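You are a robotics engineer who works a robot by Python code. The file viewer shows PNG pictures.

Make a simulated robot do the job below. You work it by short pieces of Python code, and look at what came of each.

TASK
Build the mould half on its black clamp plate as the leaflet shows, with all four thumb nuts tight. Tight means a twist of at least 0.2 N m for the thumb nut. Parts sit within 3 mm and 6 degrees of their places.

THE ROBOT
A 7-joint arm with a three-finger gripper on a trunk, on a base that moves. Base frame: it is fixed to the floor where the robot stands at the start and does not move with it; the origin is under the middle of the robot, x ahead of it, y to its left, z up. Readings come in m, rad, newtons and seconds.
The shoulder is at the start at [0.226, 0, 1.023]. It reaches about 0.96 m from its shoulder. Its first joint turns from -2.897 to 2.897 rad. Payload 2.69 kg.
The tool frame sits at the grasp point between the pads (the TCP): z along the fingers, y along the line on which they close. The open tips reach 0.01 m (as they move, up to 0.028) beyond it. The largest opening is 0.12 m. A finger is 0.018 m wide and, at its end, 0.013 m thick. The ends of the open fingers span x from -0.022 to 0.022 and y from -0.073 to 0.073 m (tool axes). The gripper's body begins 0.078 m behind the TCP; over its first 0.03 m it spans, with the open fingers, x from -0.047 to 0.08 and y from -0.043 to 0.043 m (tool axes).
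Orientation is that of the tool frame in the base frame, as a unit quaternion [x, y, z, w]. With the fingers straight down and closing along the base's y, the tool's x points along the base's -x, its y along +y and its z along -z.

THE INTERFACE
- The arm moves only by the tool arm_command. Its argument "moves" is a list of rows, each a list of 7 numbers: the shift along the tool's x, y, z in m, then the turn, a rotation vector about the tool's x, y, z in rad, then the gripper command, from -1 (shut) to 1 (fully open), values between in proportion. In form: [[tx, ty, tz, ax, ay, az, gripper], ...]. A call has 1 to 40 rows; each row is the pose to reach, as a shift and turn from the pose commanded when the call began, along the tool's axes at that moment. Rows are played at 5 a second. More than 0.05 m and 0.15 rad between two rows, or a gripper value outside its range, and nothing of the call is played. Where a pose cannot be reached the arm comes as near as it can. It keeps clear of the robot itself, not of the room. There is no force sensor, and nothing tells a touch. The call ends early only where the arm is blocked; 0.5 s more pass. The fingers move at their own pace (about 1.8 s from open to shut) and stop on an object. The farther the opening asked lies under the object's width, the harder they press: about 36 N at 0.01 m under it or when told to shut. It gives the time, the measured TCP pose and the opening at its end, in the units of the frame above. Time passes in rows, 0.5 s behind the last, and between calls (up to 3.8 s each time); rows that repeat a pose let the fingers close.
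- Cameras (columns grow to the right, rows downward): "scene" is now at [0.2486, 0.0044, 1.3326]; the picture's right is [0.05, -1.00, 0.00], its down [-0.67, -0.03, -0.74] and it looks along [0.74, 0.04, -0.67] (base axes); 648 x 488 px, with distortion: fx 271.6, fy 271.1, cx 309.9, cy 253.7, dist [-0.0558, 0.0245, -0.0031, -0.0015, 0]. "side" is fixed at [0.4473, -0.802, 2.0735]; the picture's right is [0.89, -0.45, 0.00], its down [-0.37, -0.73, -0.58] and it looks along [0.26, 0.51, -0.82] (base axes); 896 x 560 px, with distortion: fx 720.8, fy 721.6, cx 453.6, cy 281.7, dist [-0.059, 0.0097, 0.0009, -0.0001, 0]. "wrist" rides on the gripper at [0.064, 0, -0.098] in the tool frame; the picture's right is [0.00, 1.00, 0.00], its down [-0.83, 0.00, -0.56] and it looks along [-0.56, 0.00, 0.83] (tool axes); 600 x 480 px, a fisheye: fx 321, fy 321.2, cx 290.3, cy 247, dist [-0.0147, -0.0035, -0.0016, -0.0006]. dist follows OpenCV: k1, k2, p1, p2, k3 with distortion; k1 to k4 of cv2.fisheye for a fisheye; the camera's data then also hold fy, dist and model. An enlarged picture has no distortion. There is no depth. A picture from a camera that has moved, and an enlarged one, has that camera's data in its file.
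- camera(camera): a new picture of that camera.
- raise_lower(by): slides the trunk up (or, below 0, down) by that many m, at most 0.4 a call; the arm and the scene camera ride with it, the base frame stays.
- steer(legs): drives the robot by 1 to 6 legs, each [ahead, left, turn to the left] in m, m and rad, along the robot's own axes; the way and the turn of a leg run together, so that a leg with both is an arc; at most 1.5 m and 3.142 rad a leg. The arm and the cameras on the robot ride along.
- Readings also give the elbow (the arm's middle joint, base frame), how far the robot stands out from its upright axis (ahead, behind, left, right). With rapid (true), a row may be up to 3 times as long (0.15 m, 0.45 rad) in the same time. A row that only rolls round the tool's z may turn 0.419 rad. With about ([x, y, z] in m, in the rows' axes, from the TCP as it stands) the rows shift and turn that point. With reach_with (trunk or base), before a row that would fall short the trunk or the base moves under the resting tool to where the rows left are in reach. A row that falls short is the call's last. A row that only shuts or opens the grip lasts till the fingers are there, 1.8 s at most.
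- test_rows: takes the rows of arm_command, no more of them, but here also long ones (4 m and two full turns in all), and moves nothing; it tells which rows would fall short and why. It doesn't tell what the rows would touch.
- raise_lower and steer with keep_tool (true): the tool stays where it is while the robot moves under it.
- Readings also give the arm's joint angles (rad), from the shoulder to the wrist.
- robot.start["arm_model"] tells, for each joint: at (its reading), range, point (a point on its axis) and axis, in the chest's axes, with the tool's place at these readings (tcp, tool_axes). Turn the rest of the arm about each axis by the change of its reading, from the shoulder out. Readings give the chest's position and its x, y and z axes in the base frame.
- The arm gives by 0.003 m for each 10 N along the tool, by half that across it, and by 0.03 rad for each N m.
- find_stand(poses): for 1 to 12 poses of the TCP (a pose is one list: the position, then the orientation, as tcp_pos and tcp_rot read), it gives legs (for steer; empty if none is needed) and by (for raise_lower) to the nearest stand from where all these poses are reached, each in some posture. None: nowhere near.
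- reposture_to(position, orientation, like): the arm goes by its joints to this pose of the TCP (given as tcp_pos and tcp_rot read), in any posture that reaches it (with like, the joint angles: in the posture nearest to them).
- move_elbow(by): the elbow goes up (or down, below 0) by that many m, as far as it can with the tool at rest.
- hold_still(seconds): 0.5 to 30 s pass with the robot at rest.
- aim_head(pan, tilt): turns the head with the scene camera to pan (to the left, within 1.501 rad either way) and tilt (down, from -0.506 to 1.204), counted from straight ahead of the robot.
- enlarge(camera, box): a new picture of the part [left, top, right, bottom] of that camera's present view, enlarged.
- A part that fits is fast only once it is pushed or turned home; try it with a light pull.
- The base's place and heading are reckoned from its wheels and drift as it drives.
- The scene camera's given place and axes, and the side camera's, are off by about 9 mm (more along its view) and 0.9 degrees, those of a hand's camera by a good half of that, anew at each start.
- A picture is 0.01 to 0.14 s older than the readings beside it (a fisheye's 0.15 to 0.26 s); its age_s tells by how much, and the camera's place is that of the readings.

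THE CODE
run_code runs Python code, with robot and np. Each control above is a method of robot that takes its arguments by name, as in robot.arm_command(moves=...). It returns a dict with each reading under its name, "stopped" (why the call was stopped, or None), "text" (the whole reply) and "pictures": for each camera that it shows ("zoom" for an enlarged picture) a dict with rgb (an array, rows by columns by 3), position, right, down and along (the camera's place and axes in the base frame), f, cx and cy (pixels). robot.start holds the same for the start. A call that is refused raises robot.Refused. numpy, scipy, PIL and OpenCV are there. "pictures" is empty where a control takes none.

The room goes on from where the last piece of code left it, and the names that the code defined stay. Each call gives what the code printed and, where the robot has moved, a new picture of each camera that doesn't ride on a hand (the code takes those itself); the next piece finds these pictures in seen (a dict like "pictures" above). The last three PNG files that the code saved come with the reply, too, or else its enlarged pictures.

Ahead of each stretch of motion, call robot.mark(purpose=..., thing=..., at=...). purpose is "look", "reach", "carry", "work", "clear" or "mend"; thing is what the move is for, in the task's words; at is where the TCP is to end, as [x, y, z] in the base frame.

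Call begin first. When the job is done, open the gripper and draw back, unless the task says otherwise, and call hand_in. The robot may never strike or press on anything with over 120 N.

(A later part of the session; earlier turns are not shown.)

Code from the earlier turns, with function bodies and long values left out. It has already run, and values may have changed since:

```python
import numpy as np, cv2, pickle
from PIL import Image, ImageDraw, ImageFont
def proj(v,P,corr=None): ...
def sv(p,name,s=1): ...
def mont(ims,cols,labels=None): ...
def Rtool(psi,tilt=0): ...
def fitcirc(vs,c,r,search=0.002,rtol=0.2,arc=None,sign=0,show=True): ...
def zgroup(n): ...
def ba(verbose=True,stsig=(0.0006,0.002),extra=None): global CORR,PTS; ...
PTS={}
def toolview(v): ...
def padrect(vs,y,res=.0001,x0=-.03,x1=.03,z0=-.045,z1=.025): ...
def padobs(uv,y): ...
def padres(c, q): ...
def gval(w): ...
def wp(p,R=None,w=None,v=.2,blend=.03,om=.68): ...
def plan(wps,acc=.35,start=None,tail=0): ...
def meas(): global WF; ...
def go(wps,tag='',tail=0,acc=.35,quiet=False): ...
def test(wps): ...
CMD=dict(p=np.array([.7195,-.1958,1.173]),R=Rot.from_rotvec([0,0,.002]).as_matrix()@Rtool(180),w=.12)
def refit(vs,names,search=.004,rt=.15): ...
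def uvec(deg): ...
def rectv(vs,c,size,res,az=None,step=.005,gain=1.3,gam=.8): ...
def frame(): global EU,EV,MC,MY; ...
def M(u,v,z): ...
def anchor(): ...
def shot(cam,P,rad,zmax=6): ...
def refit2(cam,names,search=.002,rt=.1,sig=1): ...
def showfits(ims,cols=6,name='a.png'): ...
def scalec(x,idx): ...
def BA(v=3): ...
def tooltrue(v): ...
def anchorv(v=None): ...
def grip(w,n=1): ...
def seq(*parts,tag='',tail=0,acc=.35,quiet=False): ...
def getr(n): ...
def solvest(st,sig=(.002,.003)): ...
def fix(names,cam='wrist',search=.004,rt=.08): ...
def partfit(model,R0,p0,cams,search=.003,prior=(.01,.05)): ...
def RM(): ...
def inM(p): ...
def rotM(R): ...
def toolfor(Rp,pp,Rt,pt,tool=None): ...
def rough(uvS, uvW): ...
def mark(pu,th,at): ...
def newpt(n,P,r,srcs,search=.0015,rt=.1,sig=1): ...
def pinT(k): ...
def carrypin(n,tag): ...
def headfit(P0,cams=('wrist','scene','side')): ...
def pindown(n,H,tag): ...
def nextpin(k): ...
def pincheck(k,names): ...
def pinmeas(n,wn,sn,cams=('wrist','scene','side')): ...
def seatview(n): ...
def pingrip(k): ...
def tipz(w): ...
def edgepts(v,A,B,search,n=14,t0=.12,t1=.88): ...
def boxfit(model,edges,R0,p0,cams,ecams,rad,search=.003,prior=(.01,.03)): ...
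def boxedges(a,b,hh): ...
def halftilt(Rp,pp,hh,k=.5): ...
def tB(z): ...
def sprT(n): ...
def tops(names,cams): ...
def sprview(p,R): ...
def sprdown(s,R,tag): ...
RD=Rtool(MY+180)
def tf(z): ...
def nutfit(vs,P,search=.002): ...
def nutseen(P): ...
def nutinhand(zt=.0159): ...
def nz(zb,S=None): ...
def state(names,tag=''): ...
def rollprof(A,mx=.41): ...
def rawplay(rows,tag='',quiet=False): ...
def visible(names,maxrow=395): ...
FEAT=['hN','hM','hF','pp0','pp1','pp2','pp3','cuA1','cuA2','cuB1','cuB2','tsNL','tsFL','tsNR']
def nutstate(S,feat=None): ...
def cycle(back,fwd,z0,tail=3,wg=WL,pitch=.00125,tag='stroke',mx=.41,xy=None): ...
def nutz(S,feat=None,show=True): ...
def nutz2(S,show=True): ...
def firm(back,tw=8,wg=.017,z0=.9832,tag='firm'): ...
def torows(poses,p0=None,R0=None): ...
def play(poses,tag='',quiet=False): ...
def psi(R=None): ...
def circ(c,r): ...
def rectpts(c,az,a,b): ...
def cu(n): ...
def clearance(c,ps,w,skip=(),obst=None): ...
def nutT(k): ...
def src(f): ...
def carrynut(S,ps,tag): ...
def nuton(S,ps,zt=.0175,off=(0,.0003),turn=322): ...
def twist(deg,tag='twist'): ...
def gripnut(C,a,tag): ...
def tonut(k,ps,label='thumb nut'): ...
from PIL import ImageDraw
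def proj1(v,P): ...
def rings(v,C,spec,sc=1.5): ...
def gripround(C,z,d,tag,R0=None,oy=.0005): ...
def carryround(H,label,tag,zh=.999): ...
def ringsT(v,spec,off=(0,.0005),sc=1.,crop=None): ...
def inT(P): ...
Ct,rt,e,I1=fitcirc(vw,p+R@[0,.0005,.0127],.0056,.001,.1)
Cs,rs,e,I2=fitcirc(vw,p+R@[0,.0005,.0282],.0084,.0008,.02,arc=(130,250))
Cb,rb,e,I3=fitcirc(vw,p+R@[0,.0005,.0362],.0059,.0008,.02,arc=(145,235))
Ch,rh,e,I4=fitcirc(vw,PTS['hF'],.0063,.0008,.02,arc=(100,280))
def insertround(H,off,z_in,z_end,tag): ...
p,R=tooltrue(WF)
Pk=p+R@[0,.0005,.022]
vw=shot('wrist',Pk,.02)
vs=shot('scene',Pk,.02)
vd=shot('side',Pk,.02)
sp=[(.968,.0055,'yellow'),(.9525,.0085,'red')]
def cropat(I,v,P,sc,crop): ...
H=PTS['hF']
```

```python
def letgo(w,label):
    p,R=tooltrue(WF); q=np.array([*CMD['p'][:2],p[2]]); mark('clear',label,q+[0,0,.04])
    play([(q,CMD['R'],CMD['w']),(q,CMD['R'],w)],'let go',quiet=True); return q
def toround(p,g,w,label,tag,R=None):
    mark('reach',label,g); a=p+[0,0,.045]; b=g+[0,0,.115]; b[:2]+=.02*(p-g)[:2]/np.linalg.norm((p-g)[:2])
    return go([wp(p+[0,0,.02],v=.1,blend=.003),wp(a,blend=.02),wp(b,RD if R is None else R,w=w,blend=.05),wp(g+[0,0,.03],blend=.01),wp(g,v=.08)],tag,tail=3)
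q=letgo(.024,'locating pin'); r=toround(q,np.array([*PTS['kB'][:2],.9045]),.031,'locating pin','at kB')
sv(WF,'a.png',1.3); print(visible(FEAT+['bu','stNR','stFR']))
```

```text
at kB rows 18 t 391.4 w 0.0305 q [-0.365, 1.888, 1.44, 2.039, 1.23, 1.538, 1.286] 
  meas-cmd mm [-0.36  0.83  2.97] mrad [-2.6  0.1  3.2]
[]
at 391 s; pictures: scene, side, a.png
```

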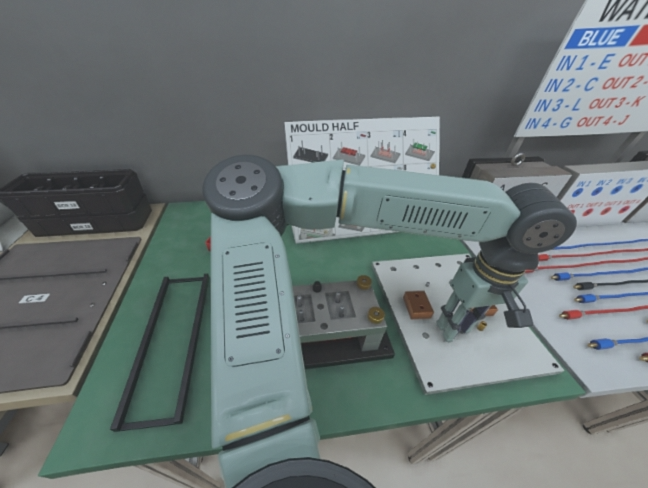

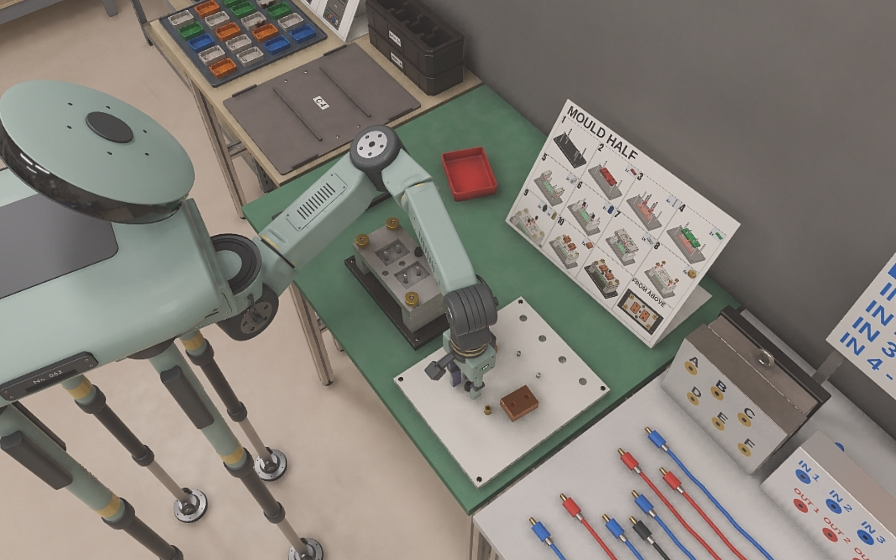

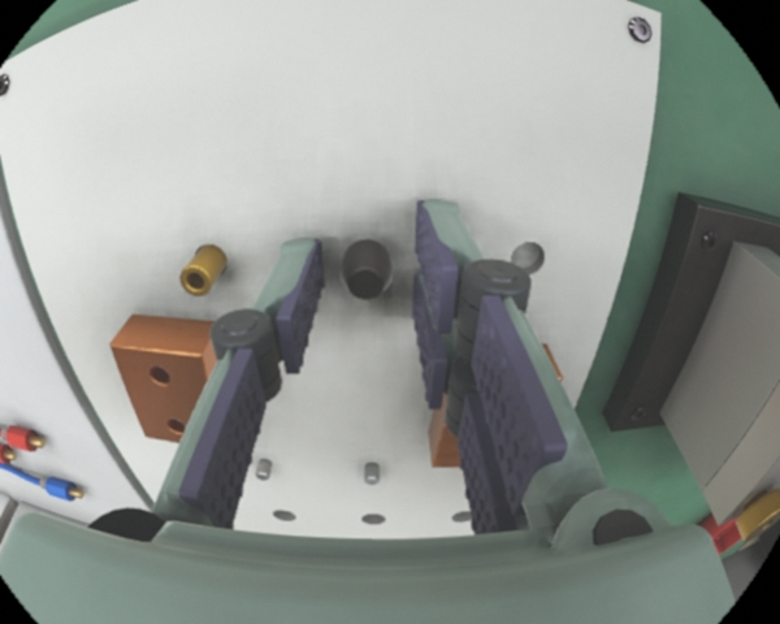

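```python
ims=state(['cuB2','pp1','pp2','bu','kB','tsNL'])
p,R=tooltrue(WF); v=shot('wrist',PTS['kB']-[0,0,.008],.018)
Ct,rt,e,I1=fitcirc(v,PTS['kB'],.0055,.001,.15); print('top',Ct,rt*2000,inT(Ct))
showfits(ims+[(I1,'top')],7,'b.png')
vb=shot('wrist',PTS['bu']-[0,0,.008],.016); vh=shot('wrist',[*PTS['kA'][:2],.87],.012); Hk=np.array([*PTS['kA'][:2],.872])
fix(['stNR','stFR','hN','pp0','tsNL','tsNR','cuA2'],cam='scene',search=.003); H=PTS['hF']; vs=shot('scene',H,.02)
sv(mont([rings(vb,PTS['bu'],[(.888,.006,'red'),(.872,.0063,'lime')],1),rings(vh,Hk,[(.872,.0063,'lime'),(.868,.0063,'red'),(.866,.0063,'blue')],1),cropat(rings(vs,H,[(.9685,.0055,'yellow'),(.952,.008,'red')],4),vs,H+[0,0,.008],4,300)],3),'a.png')
```

```text
wrist station [-0.31 -0.2  -2.15 -1.29 -1.55 -0.49] [('cuB2', 0.2), ('pp1', 0.4), ('pp2', 0.3), ('bu', 0.9), ('kB', 1.2), ('tsNL', 0.4)]
 tool z 0.9054 tool-cmd [-0.52  0.48  0.91] [-3.9 -1.5  2.7]
top [ 0.7416 -0.2736  0.8917] 11.289476248471704 [-0.41 -0.53 13.73]
scene station [ 0.13 -0.    0.14 -0.27  0.38 -0.52] [('stNR', 0.2), ('stFR', 0.2), ('hN', 0.4), ('pp0', 0.3), ('tsNL', 0.2), ('tsNR', 0.1), ('cuA2', 0.3)]
at 391 s; pictures: b.png, a.png
```

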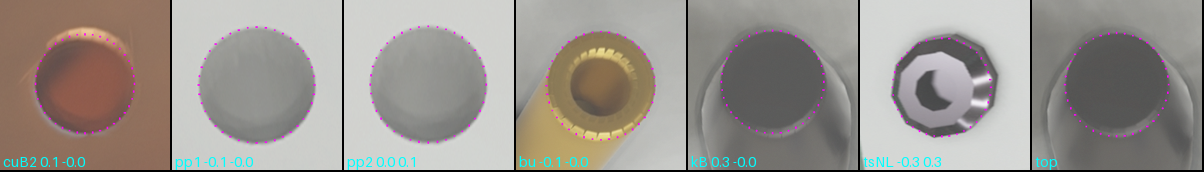

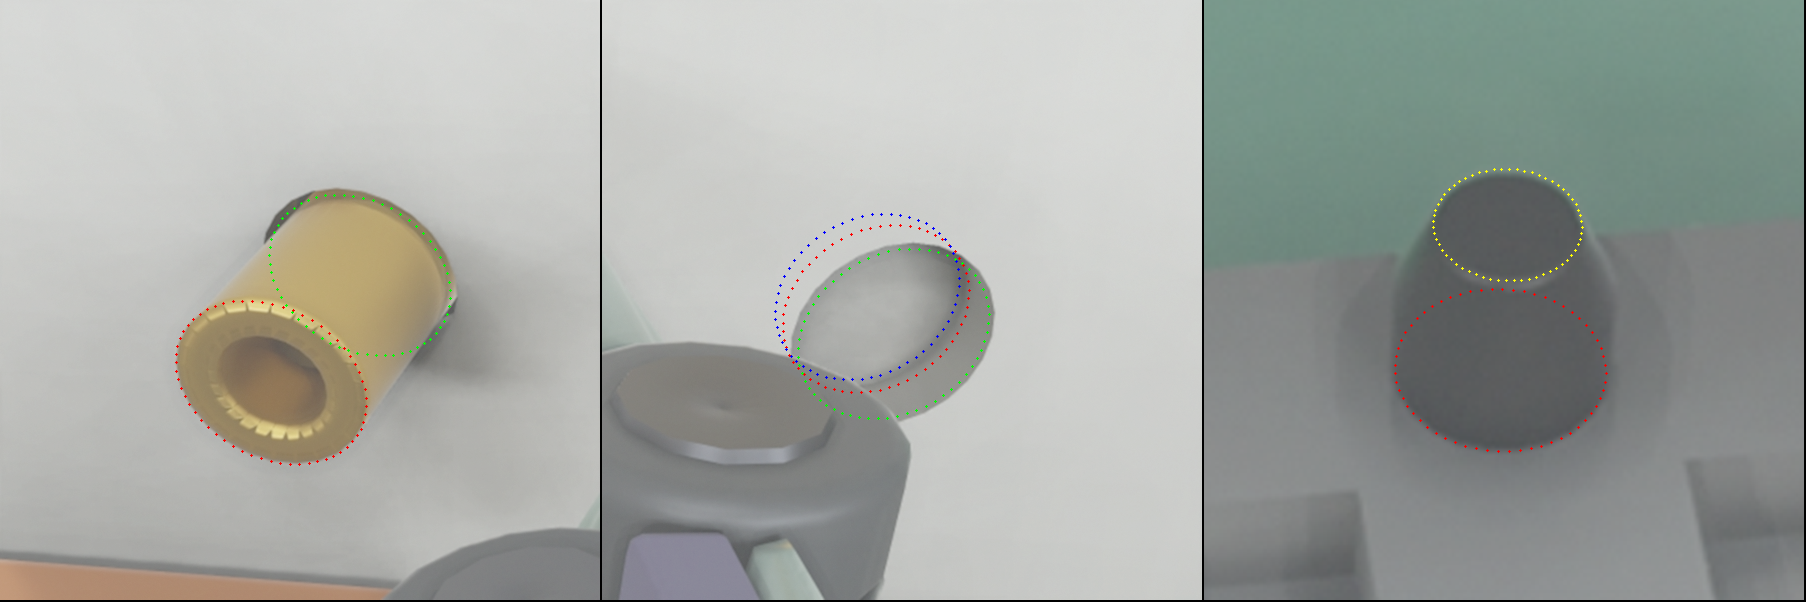

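```python
gripround(Ct,.9046,.017,'grip kB'); r=carryround(PTS['hN'],'locating pin','kB hover'); sv(WF,'a.png',1.3); print(visible(FEAT+['stNR','stFR','stNL','stFL','eFL','eFR','eNL','eNR']))
```

```text
grip kB 0.0161
kB hover rows 19 t 396.6 w 0.0161 q [-1.22, 1.874, 0.974, 2.337, 0.932, 1.754, 1.714] 
  meas-cmd mm [ 0.7  -0.89  1.04] mrad [ 4.3  0.1 -6.3]
['pp0', 'pp1', 'pp2', 'cuA1', 'cuA2', 'tsNL', 'stNR', 'stNL']
at 397 s; pictures: scene, side, a.png
```

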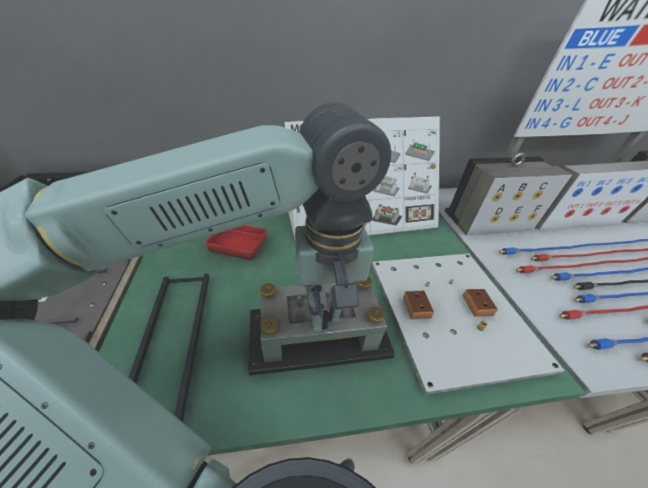

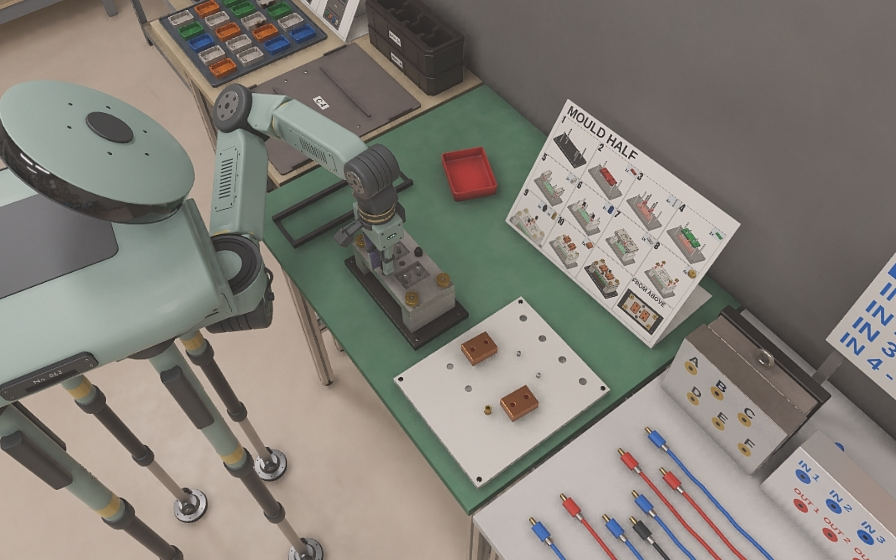

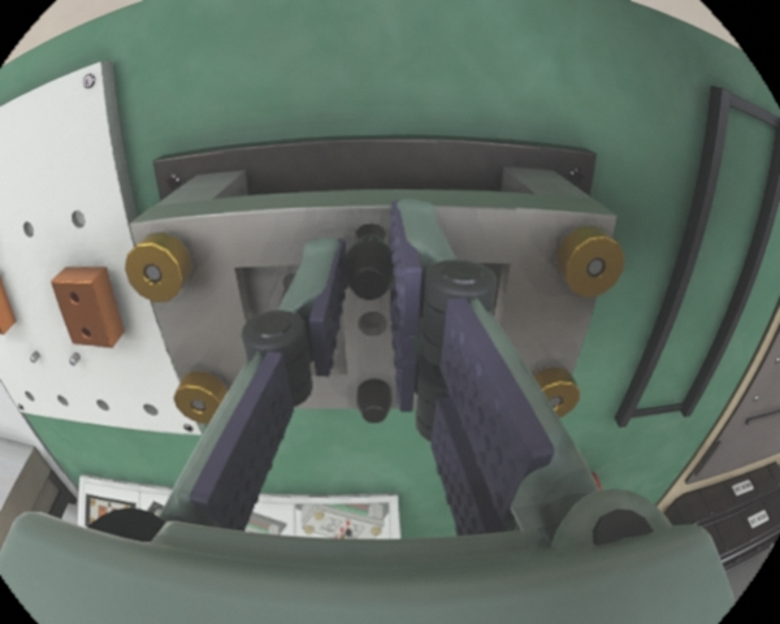

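```python
ims=state(['hM','stNR','stFR','stNL','pp0','pp1','cuA2']); p,R=tooltrue(WF); vw=shot('wrist',p+R@[0,.0005,.028],.02)
Ct,rt,e,I1=fitcirc(vw,p+R@[0,.0005,.0119],.0056,.001,.1); print('top',inT(Ct),rt*2000)
Cb,rb,e,I3=fitcirc(vw,p+R@[0,.0005,.0362],.0059,.0008,.02,arc=(145,235)); print('stem',inT(Cb),rb*2000)
Ch,rh,e,I4=fitcirc(vw,PTS['hN'],.0063,.0008,.02,arc=(100,280)); print('hole',inT(Ch),rh*2000,(Ch-PTS['hN'])*1000)
sp=[(.0119,.0055,'yellow'),(.0279,.008,'red'),(.0362,.006,'lime')]
sv(mont([ringsT(vw,sp,sc=1.)],1),'a.png'); showfits(ims+[(I1,'t'),(I3,'b'),(I4,'h')],5,'b.png')
```

```text
wrist station [-0.56  0.26 -0.46 -0.12 -0.23 -0.22] [('hM', 0.6), ('stNR', 0.3), ('stFR', 0.3), ('stNL', 0.6), ('pp0', 0.2), ('pp1', 0.2), ('cuA2', 0.2)]
 tool z 0.9996 tool-cmd [ 0.16 -0.65  0.59] [ 4.2 -0.1 -6.5]
top [ 0.47  0.7  11.9 ] 11.208795157678614
stem [ 0.98  0.28 36.2 ] 10.824622826899544
hole [ 0.19  0.45 47.59] 12.70099609771612 [-0.0933 -0.0399  0.    ]
at 397 s; pictures: a.png, b.png
```

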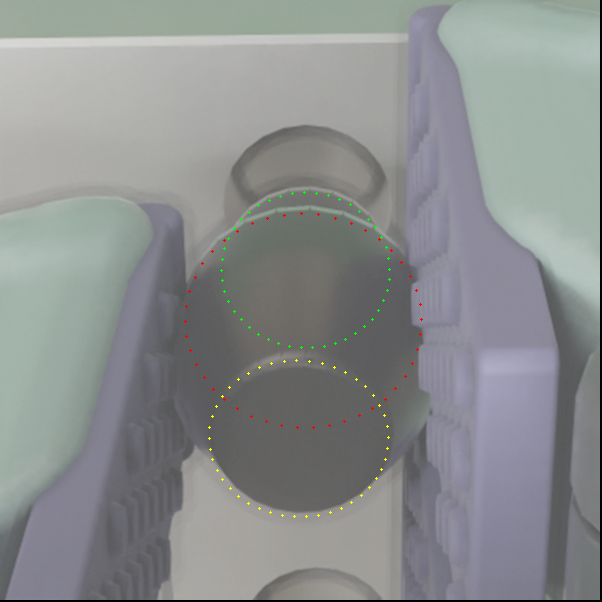

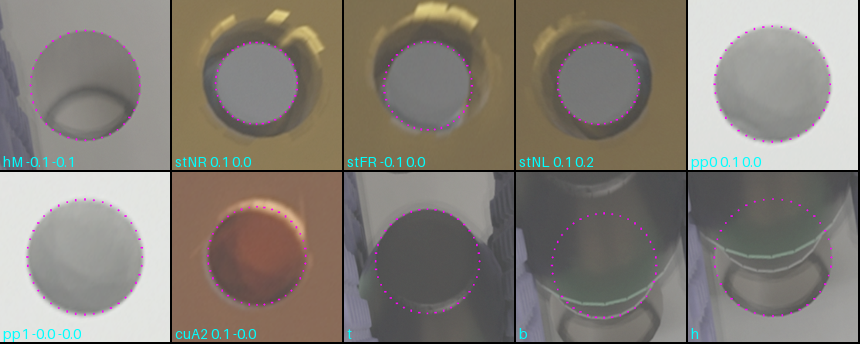

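```python
r=insertround(PTS['hN'],(.0002,.00045),.989,.9785,'kB in')
ims=state(['hM','stNR','stFR','stNL','pp0','pp1','cuA2']); p,R=tooltrue(WF)
Pk=p+R@[0,.0005,.022]; vw=shot('wrist',Pk,.02); vd=shot('side',Pk,.02)
sp=[(.968,.0055,'yellow'),(.9525,.008,'red')]
H=PTS['hN']; sv(mont([rings(vw,H,sp,1.),cropat(rings(vd,H,sp,4),vd,Pk,4,300)],2),'a.png'); showfits(ims,7,'b.png')
```

```text
kB in rows 9 t 398.5 w 0.0161 q [-1.227, 1.845, 1.014, 2.37, 0.972, 1.726, 1.703] 
  meas-cmd mm [ 0.41 -0.72  3.89] mrad [-5.4  2.5  1.9]
wrist station [-0.41  0.83 -1.4   0.12 -0.61 -0.3 ] [('hM', 0.6), ('stNR', 0.3), ('stFR', 0.2), ('stNL', 0.6), ('pp0', 0.0), ('pp1', 0.1), ('cuA2', 0.2)]
 tool z 0.9810 tool-cmd [0.06 0.11 2.52] [-5.3  1.8  1.6]
at 399 s; pictures: scene, side, a.png, b.png
```

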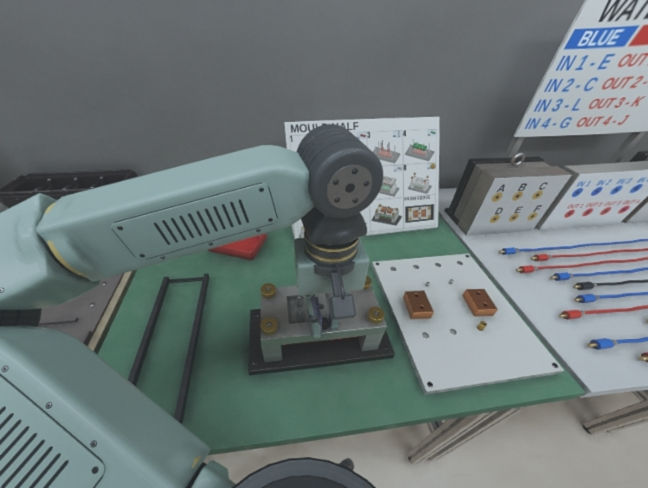

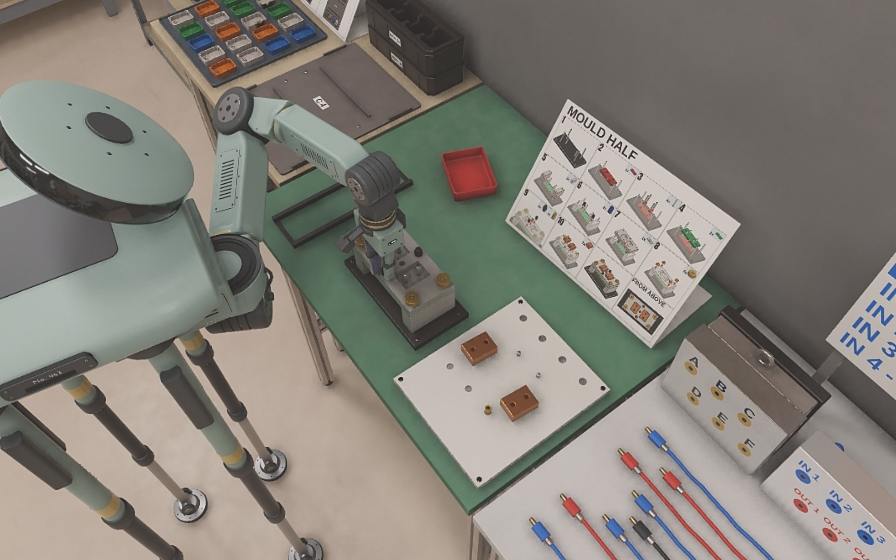

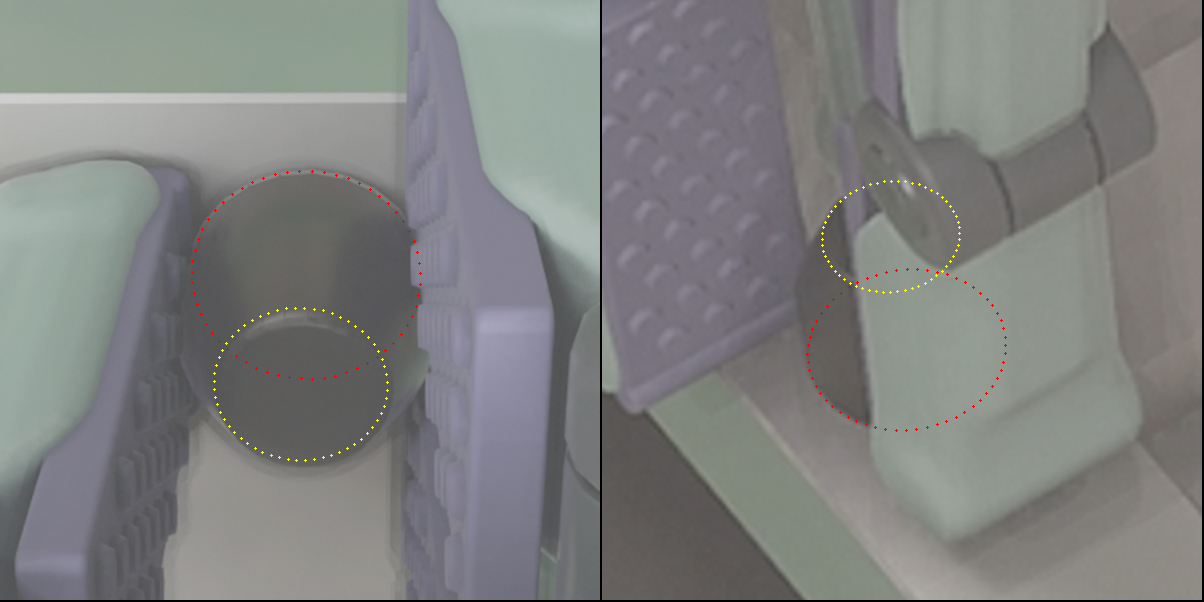

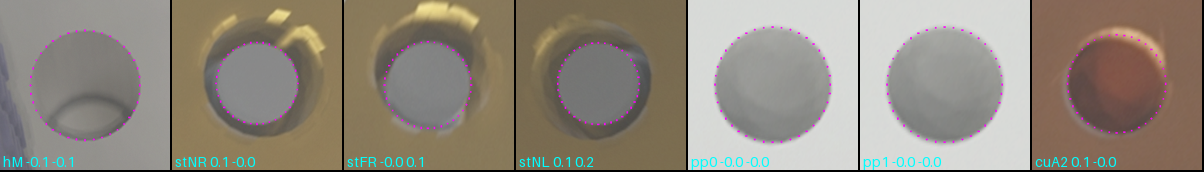

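```python
vh=shot('wrist',PTS['hM']-[0,0,.005],.012); sv(rings(vh,PTS['hM'],[(.952,.0063,'lime'),(.942,.0063,'red'),(.940,.0063,'blue')],1),'b.png')
q=letgo(.024,'locating pin'); r=toround(q,np.array([*PTS['bu'][:2],.9055]),.026,'bush','at bush')
sv(WF,'a.png',1.3); print(visible(FEAT+['stNR','stFR']))
```

```text
at bush rows 19 t 403.1 w 0.0256 q [-0.19, 1.848, 1.463, 1.871, 1.274, 1.583, 1.278] 
  meas-cmd mm [1.92 0.   1.03] mrad [-6.7  3.1  3.7]
[]
at 403 s; pictures: scene, side, b.png, a.png
```

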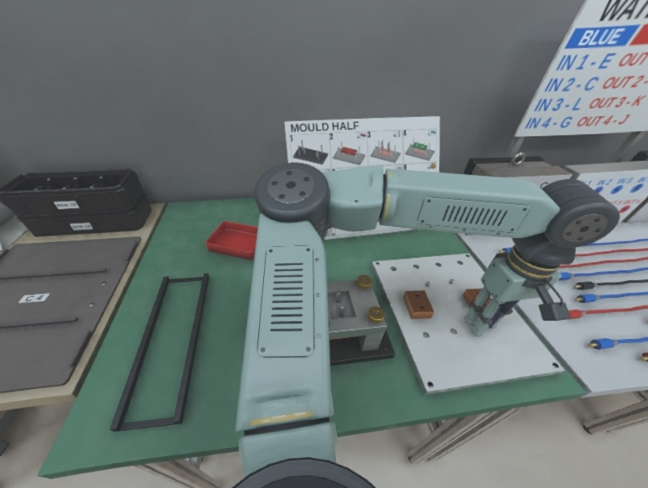

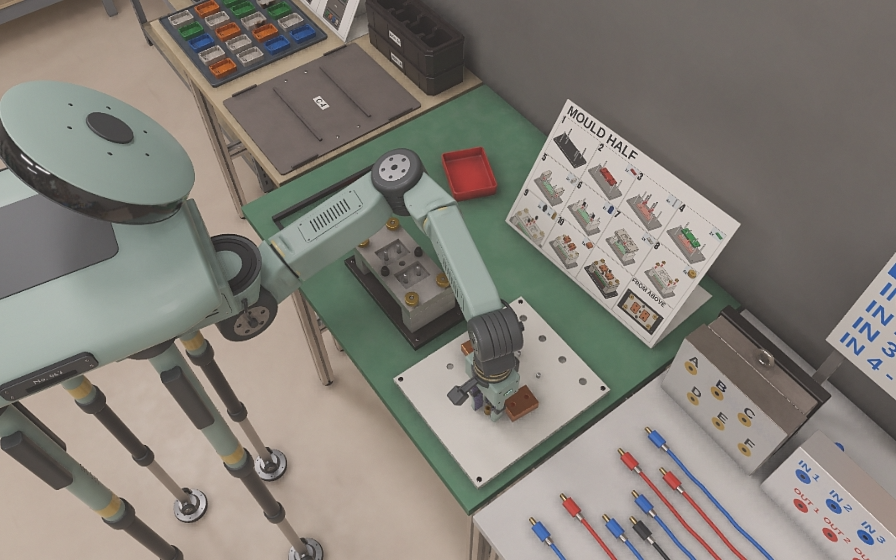

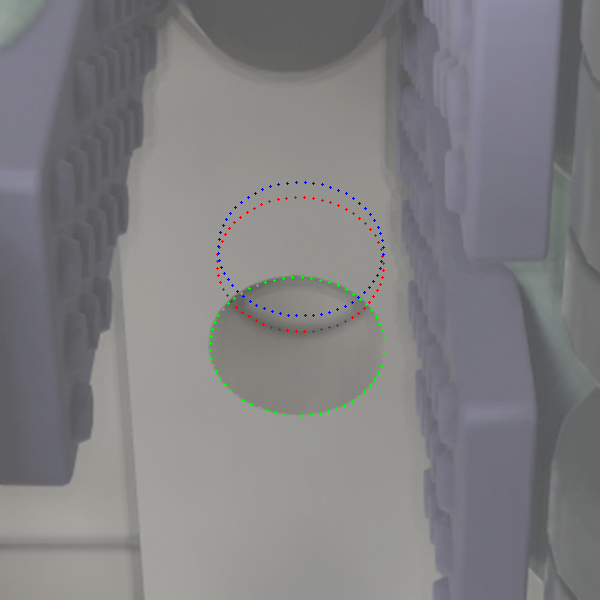

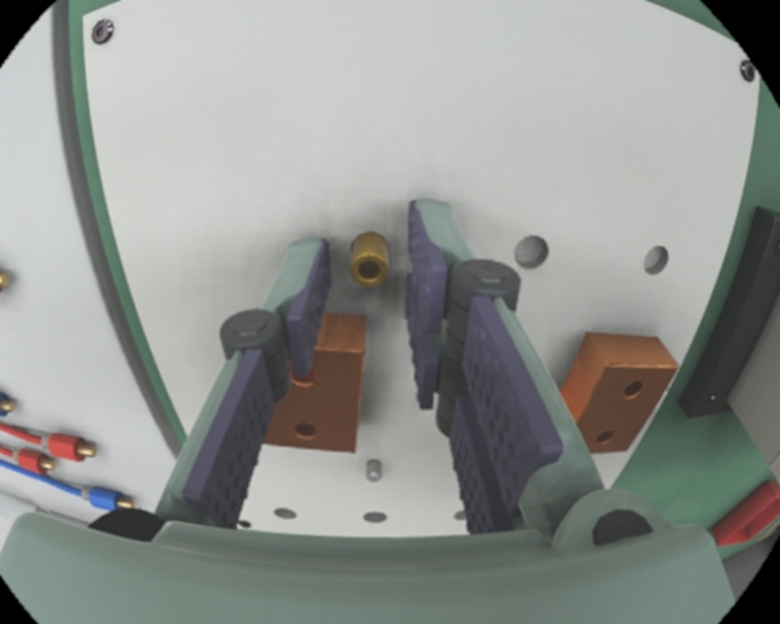

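```python
ims=state(['cuB1','cuA1','cuA2','pp2','pp3','bu','tsNR'])
p,R=tooltrue(WF); v=shot('wrist',PTS['bu']-[0,0,.008],.016)
Ct,rt,e,I1=fitcirc(v,PTS['bu'],.0059,.001,.15); print('top',Ct,rt*2000,inT(Ct))
showfits(ims+[(I1,'top')],8,'b.png'); sv(rings(v,Ct,[(.888,.006,'red'),(.872,.0067,'lime')],1),'a.png')
```

```text
wrist station [-0.09 -0.11 -1.14  2.17 -3.45 -1.55] [('cuB1', 0.6), ('cuA1', 0.3), ('cuA2', 0.4), ('pp2', 0.0), ('pp3', 0.2), ('bu', 0.4), ('tsNR', 0.7)]
 tool z 0.9056 tool-cmd [2.18 0.01 0.12] [-4.6 -0.4  2.1]
top [ 0.7514 -0.3307  0.888 ] 11.920743474147637 [ 2.19  0.48 17.59]
at 403 s; pictures: b.png, a.png
```

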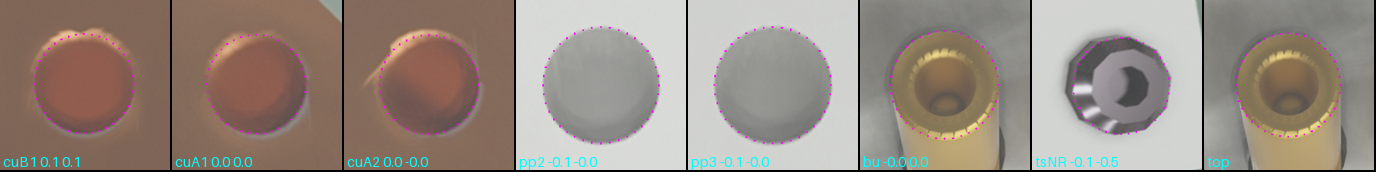

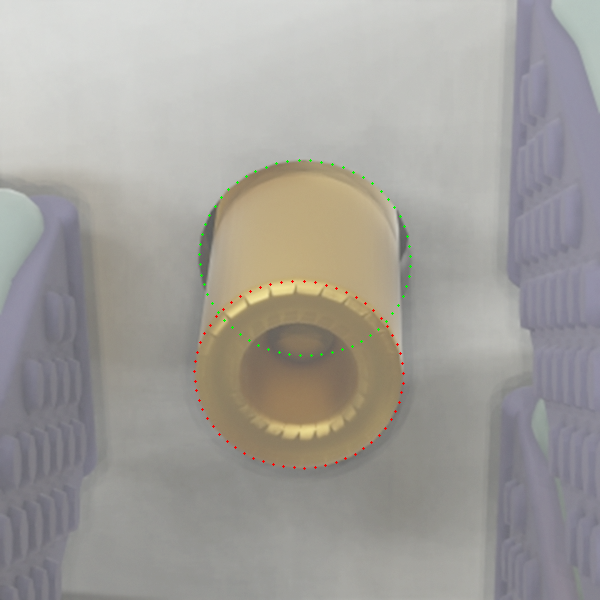

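```python
anchorv(); g=np.array([Ct[0],Ct[1],.9053])-RD@[0,.0007,0]
r=play([(g,RD,.022),(g,RD,.022),(g,RD,0.),(g,RD,0.)],'grip bush',quiet=True); print(r['width']); assert .008<r['width']<.014
r=carryround(PTS['hM'],'bush','bush hover'); sv(WF,'a.png',1.3); print(visible(FEAT+['stNR','stFR','stNL','stFL','eFL','eFR','eNL','eNR']))
```

```text
0.0104
bush hover rows 20 t 408.7 w 0.01 q [-1.159, 1.833, 1.026, 2.238, 1.016, 1.808, 1.758] 
  meas-cmd mm [0.45 0.71 1.3 ] mrad [1.3 0.2 2. ]
['hN', 'pp0', 'pp1', 'pp2', 'cuA1', 'cuA2', 'tsFL', 'stNR', 'stFR', 'stNL', 'stFL', 'eNL', 'eNR']
at 409 s; pictures: scene, side, a.png
```

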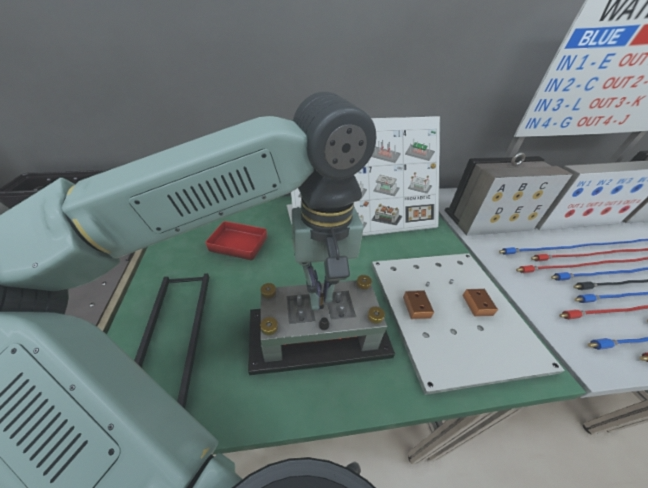

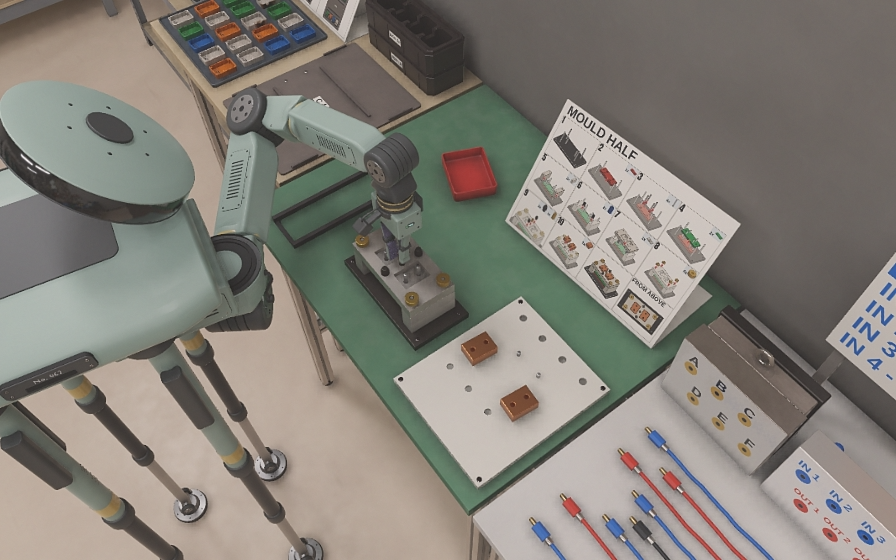

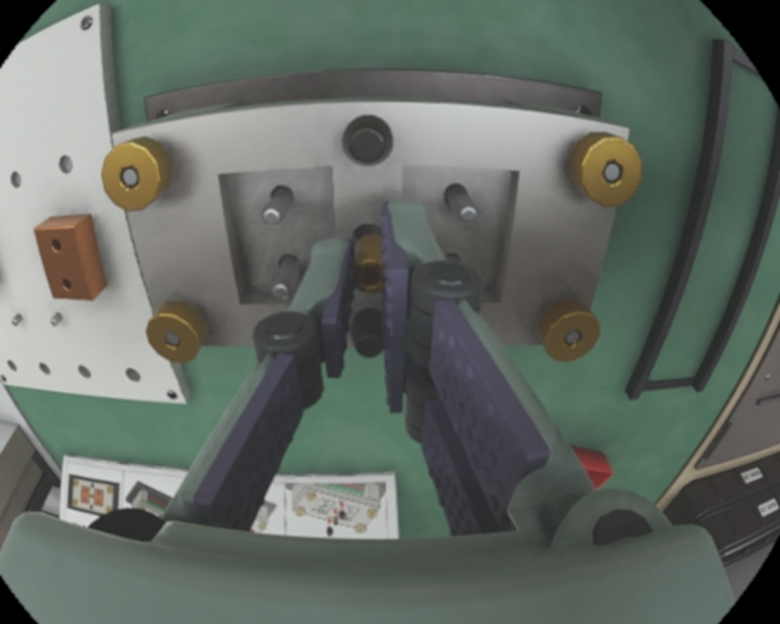

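```python
ims=state(['stNR','stFR','stNL','stFL','pp0','pp1','cuA2','eNL']); p,R=tooltrue(WF); vw=shot('wrist',p+R@[0,.0005,.028],.02)
Ct,rt,e,I1=fitcirc(vw,p+R@[0,.0007,.0173],.0059,.001,.03); print('top',inT(Ct),rt*2000)
Cb,rb,e,I3=fitcirc(vw,p+R@[0,.0007,.0388],.0059,.0008,.02,arc=(135,245)); print('end',inT(Cb),rb*2000)
Ch,rh,e,I4=fitcirc(vw,PTS['hM'],.0063,.0008,.02,arc=(120,260)); print('hole',inT(Ch),rh*2000,(Ch-PTS['hM'])*1000)
fix(['stNR','stNL','stFL','stFR','pp0','pp3','tsNL','tsNR'],cam='scene',search=.003); vs=shot('scene',p+R@[0,0,.028],.02)
sp=[(.0173,.006,'yellow'),(.0388,.006,'lime')]
sv(mont([ringsT(vw,sp,off=(0,.0007),sc=1.),ringsT(vs,sp,off=(0,.0007),sc=4,crop=300)],2),'a.png'); showfits(ims+[(I1,'t'),(I3,'b'),(I4,'h')],6,'b.png')
```

```text
wrist station [-0.7  -0.64  0.11  1.67  0.73 -0.3 ] [('stNR', 0.2), ('stFR', 0.4), ('stNL', 0.3), ('stFL', 0.3), ('pp0', 0.0), ('pp1', 0.1), ('cuA2', 0.2), ('eNL', 0.7)]
 tool z 1.0004 tool-cmd [-0.32  0.22  1.38] [3.  0.9 1.7]
top [ 0.05  0.97 17.3 ] 11.964503174389193
end [-0.33  0.9  38.8 ] 11.73928690519629
hole [-0.16 -0.47 48.38] 12.638507367357384 [-0.1254 -0.075   0.    ]
scene station [ 0.05  0.04 -0.09 -0.64  0.16 -0.4 ] [('stNR', 0.2), ('stNL', 0.1), ('stFL', 0.1), ('stFR', 0.1), ('pp0', 0.3), ('pp3', 0.1), ('tsNL', 0.1), ('tsNR', 0.2)]
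at 409 s; pictures: a.png, b.png
```

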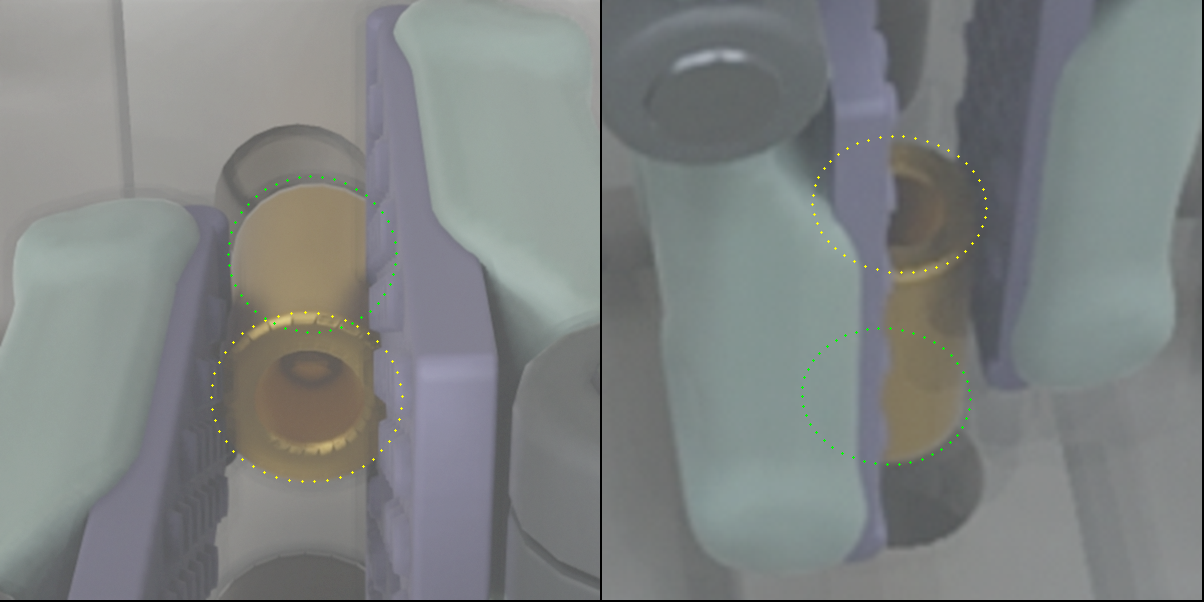

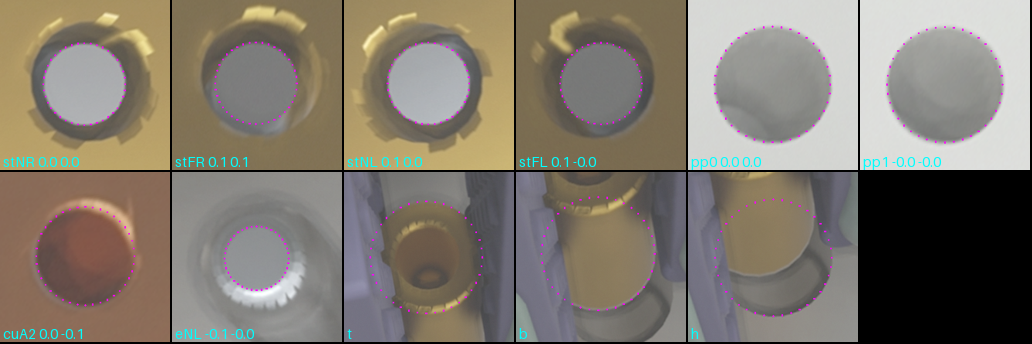

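```python
r=insertround(PTS['hM']+[-.0001,-.00005,0],(-.0002,.0009),.9915,.9787,'bush in')
ims=state(['stNR','stFR','stNL','stFL','pp0','pp1','cuA2','eNL']); p,R=tooltrue(WF)
Pk=p+R@[0,.0005,.022]; vw=shot('wrist',Pk,.02); vd=shot('side',Pk,.02)
Ct,rt,e,I1=fitcirc(vw,p+R@[0,.0009,.0173],.0059,.001,.03); print('top',inT(Ct),Ct,rt*2000)
sp=[(.964,.006,'yellow'),(.952,.0063,'red')]
H=PTS['hM']; sv(mont([rings(vw,H,sp,1.),cropat(rings(vd,H,sp,4),vd,Pk,4,300)],2),'a.png'); showfits(ims,8,'b.png')
```

```text
bush in rows 10 t 410.8 w 0.01 q [-1.197, 1.864, 1.086, 2.271, 1.028, 1.721, 1.787] 
  meas-cmd mm [1.13 0.31 3.5 ] mrad [-6.8 -1.2  2.5]
wrist station [-1.06 -0.23 -0.38  1.14  0.37 -0.44] [('stNR', 0.4), ('stFR', 0.3), ('stNL', 0.4), ('stFL', 0.4), ('pp0', 0.2), ('pp1', 0.1), ('cuA2', 0.2), ('eNL', 0.8)]
 tool z 0.9818 tool-cmd [0.03 0.16 3.11] [-5.6 -0.8  2. ]
top [ 0.03  0.87 17.3 ] [ 0.7318 -0.011   0.9645] 11.955122202542533
at 411 s; pictures: scene, side, a.png, b.png
```

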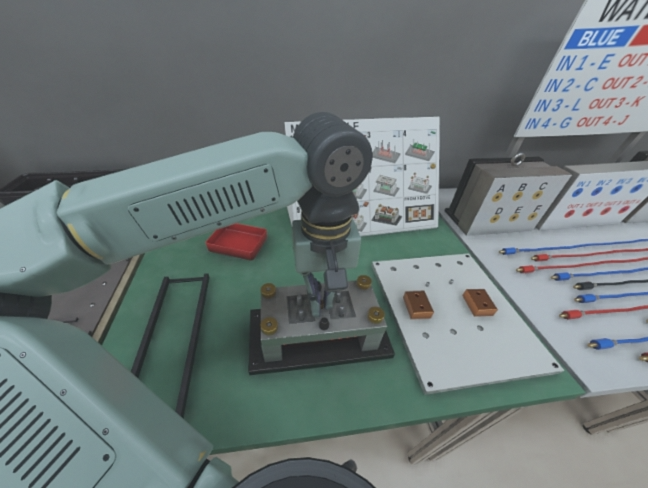

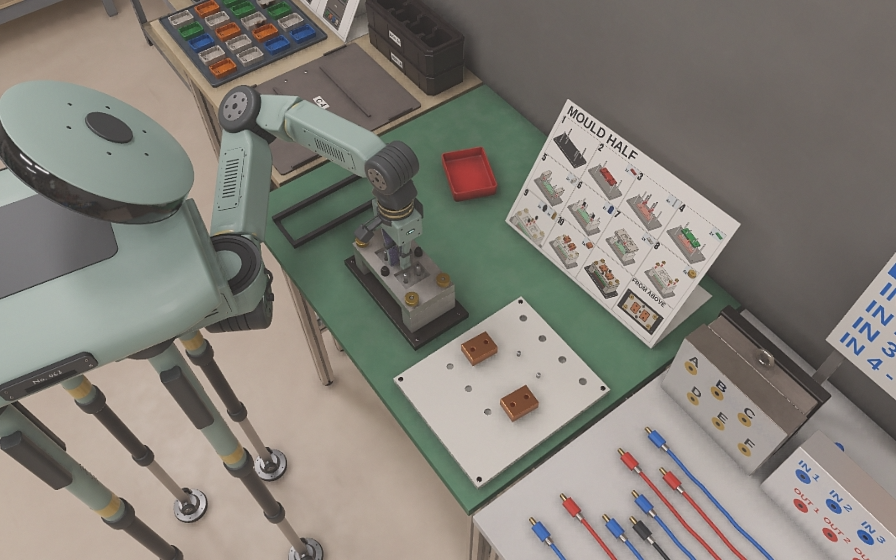

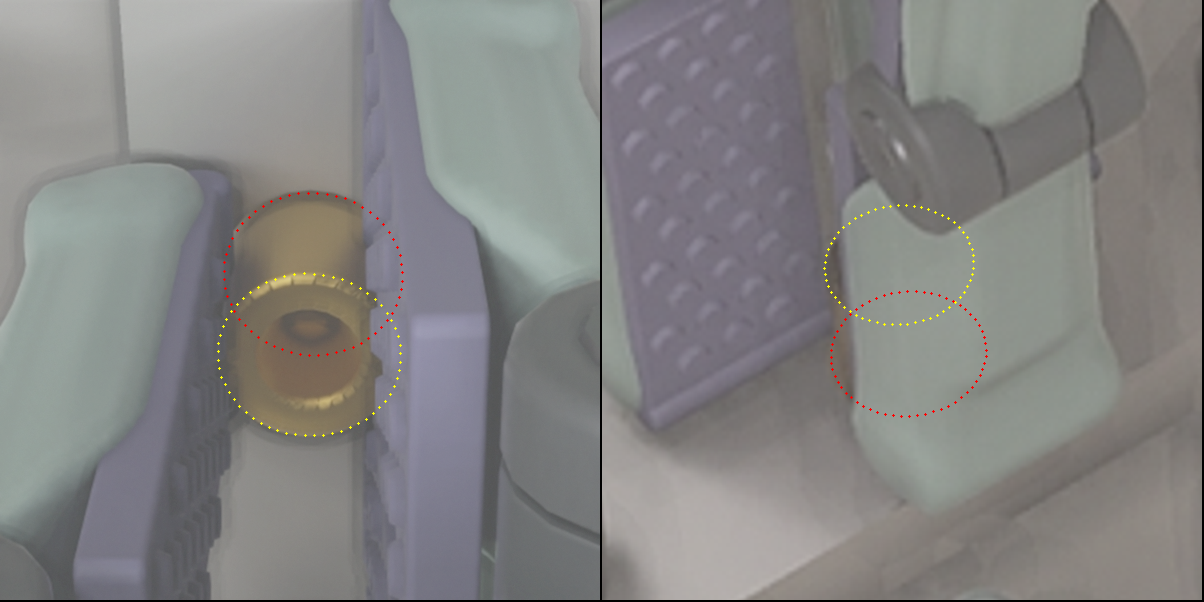

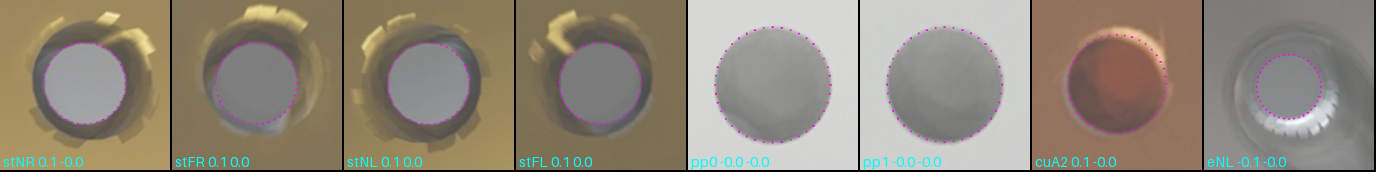

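```python
print({n:(inM(PTS[n])*1000).round(2) for n in('eFL','eNL','eFR','eNR')},cu('A'),cu('B'),tipz(.056),tipz(.07))
cA,aA=cu('A')[:2]; RA_=Rtool(aA-90); gA=np.array([cA[0],cA[1],.8835+tipz(.056)])+RA_@[-.004,0,0]
q=letgo(.019,'bush'); mark('reach','copper insert',gA); a=q+[0,0,.048]; b=gA+[0,0,.115]; b[:2]+=.015*(q-gA)[:2]/np.linalg.norm((q-gA)[:2])
r=go([wp(q+[0,0,.022],v=.1,blend=.003),wp(a,blend=.02),wp(b,RA_,w=.07,blend=.05),wp(gA+[0,0,.03],blend=.01),wp(gA,v=.08)],'at cuA',tail=3)
sv(WF,'a.png',1.3); print(visible(FEAT+['stNR','stFR']))
```

```text
{'eFL': array([ 14.88,  34.1 , 964.67]), 'eNL': array([-14.85,  34.25, 964.54]), 'eFR': array([ 14.96, -33.53, 964.57]), 'eNR': array([-14.87, -33.69, 964.61])} (array([ 0.796 , -0.2134,  0.895 ]), np.float64(4.845102126884439)) (array([ 0.8068, -0.3468,  0.895 ]), np.float64(4.155171606942387)) 0.027019996611318098 0.025298865608317234
at cuA rows 22 t 416.0 w 0.0691 q [-0.539, 1.892, 1.438, 2.0, 1.223, 1.553, 0.016] 
  meas-cmd mm [ 0.34 -1.45  0.27] mrad [-0.3  1.3 -3.4]
['pp1', 'cuA1', 'cuA2']
at 416 s; pictures: scene, side, a.png
```

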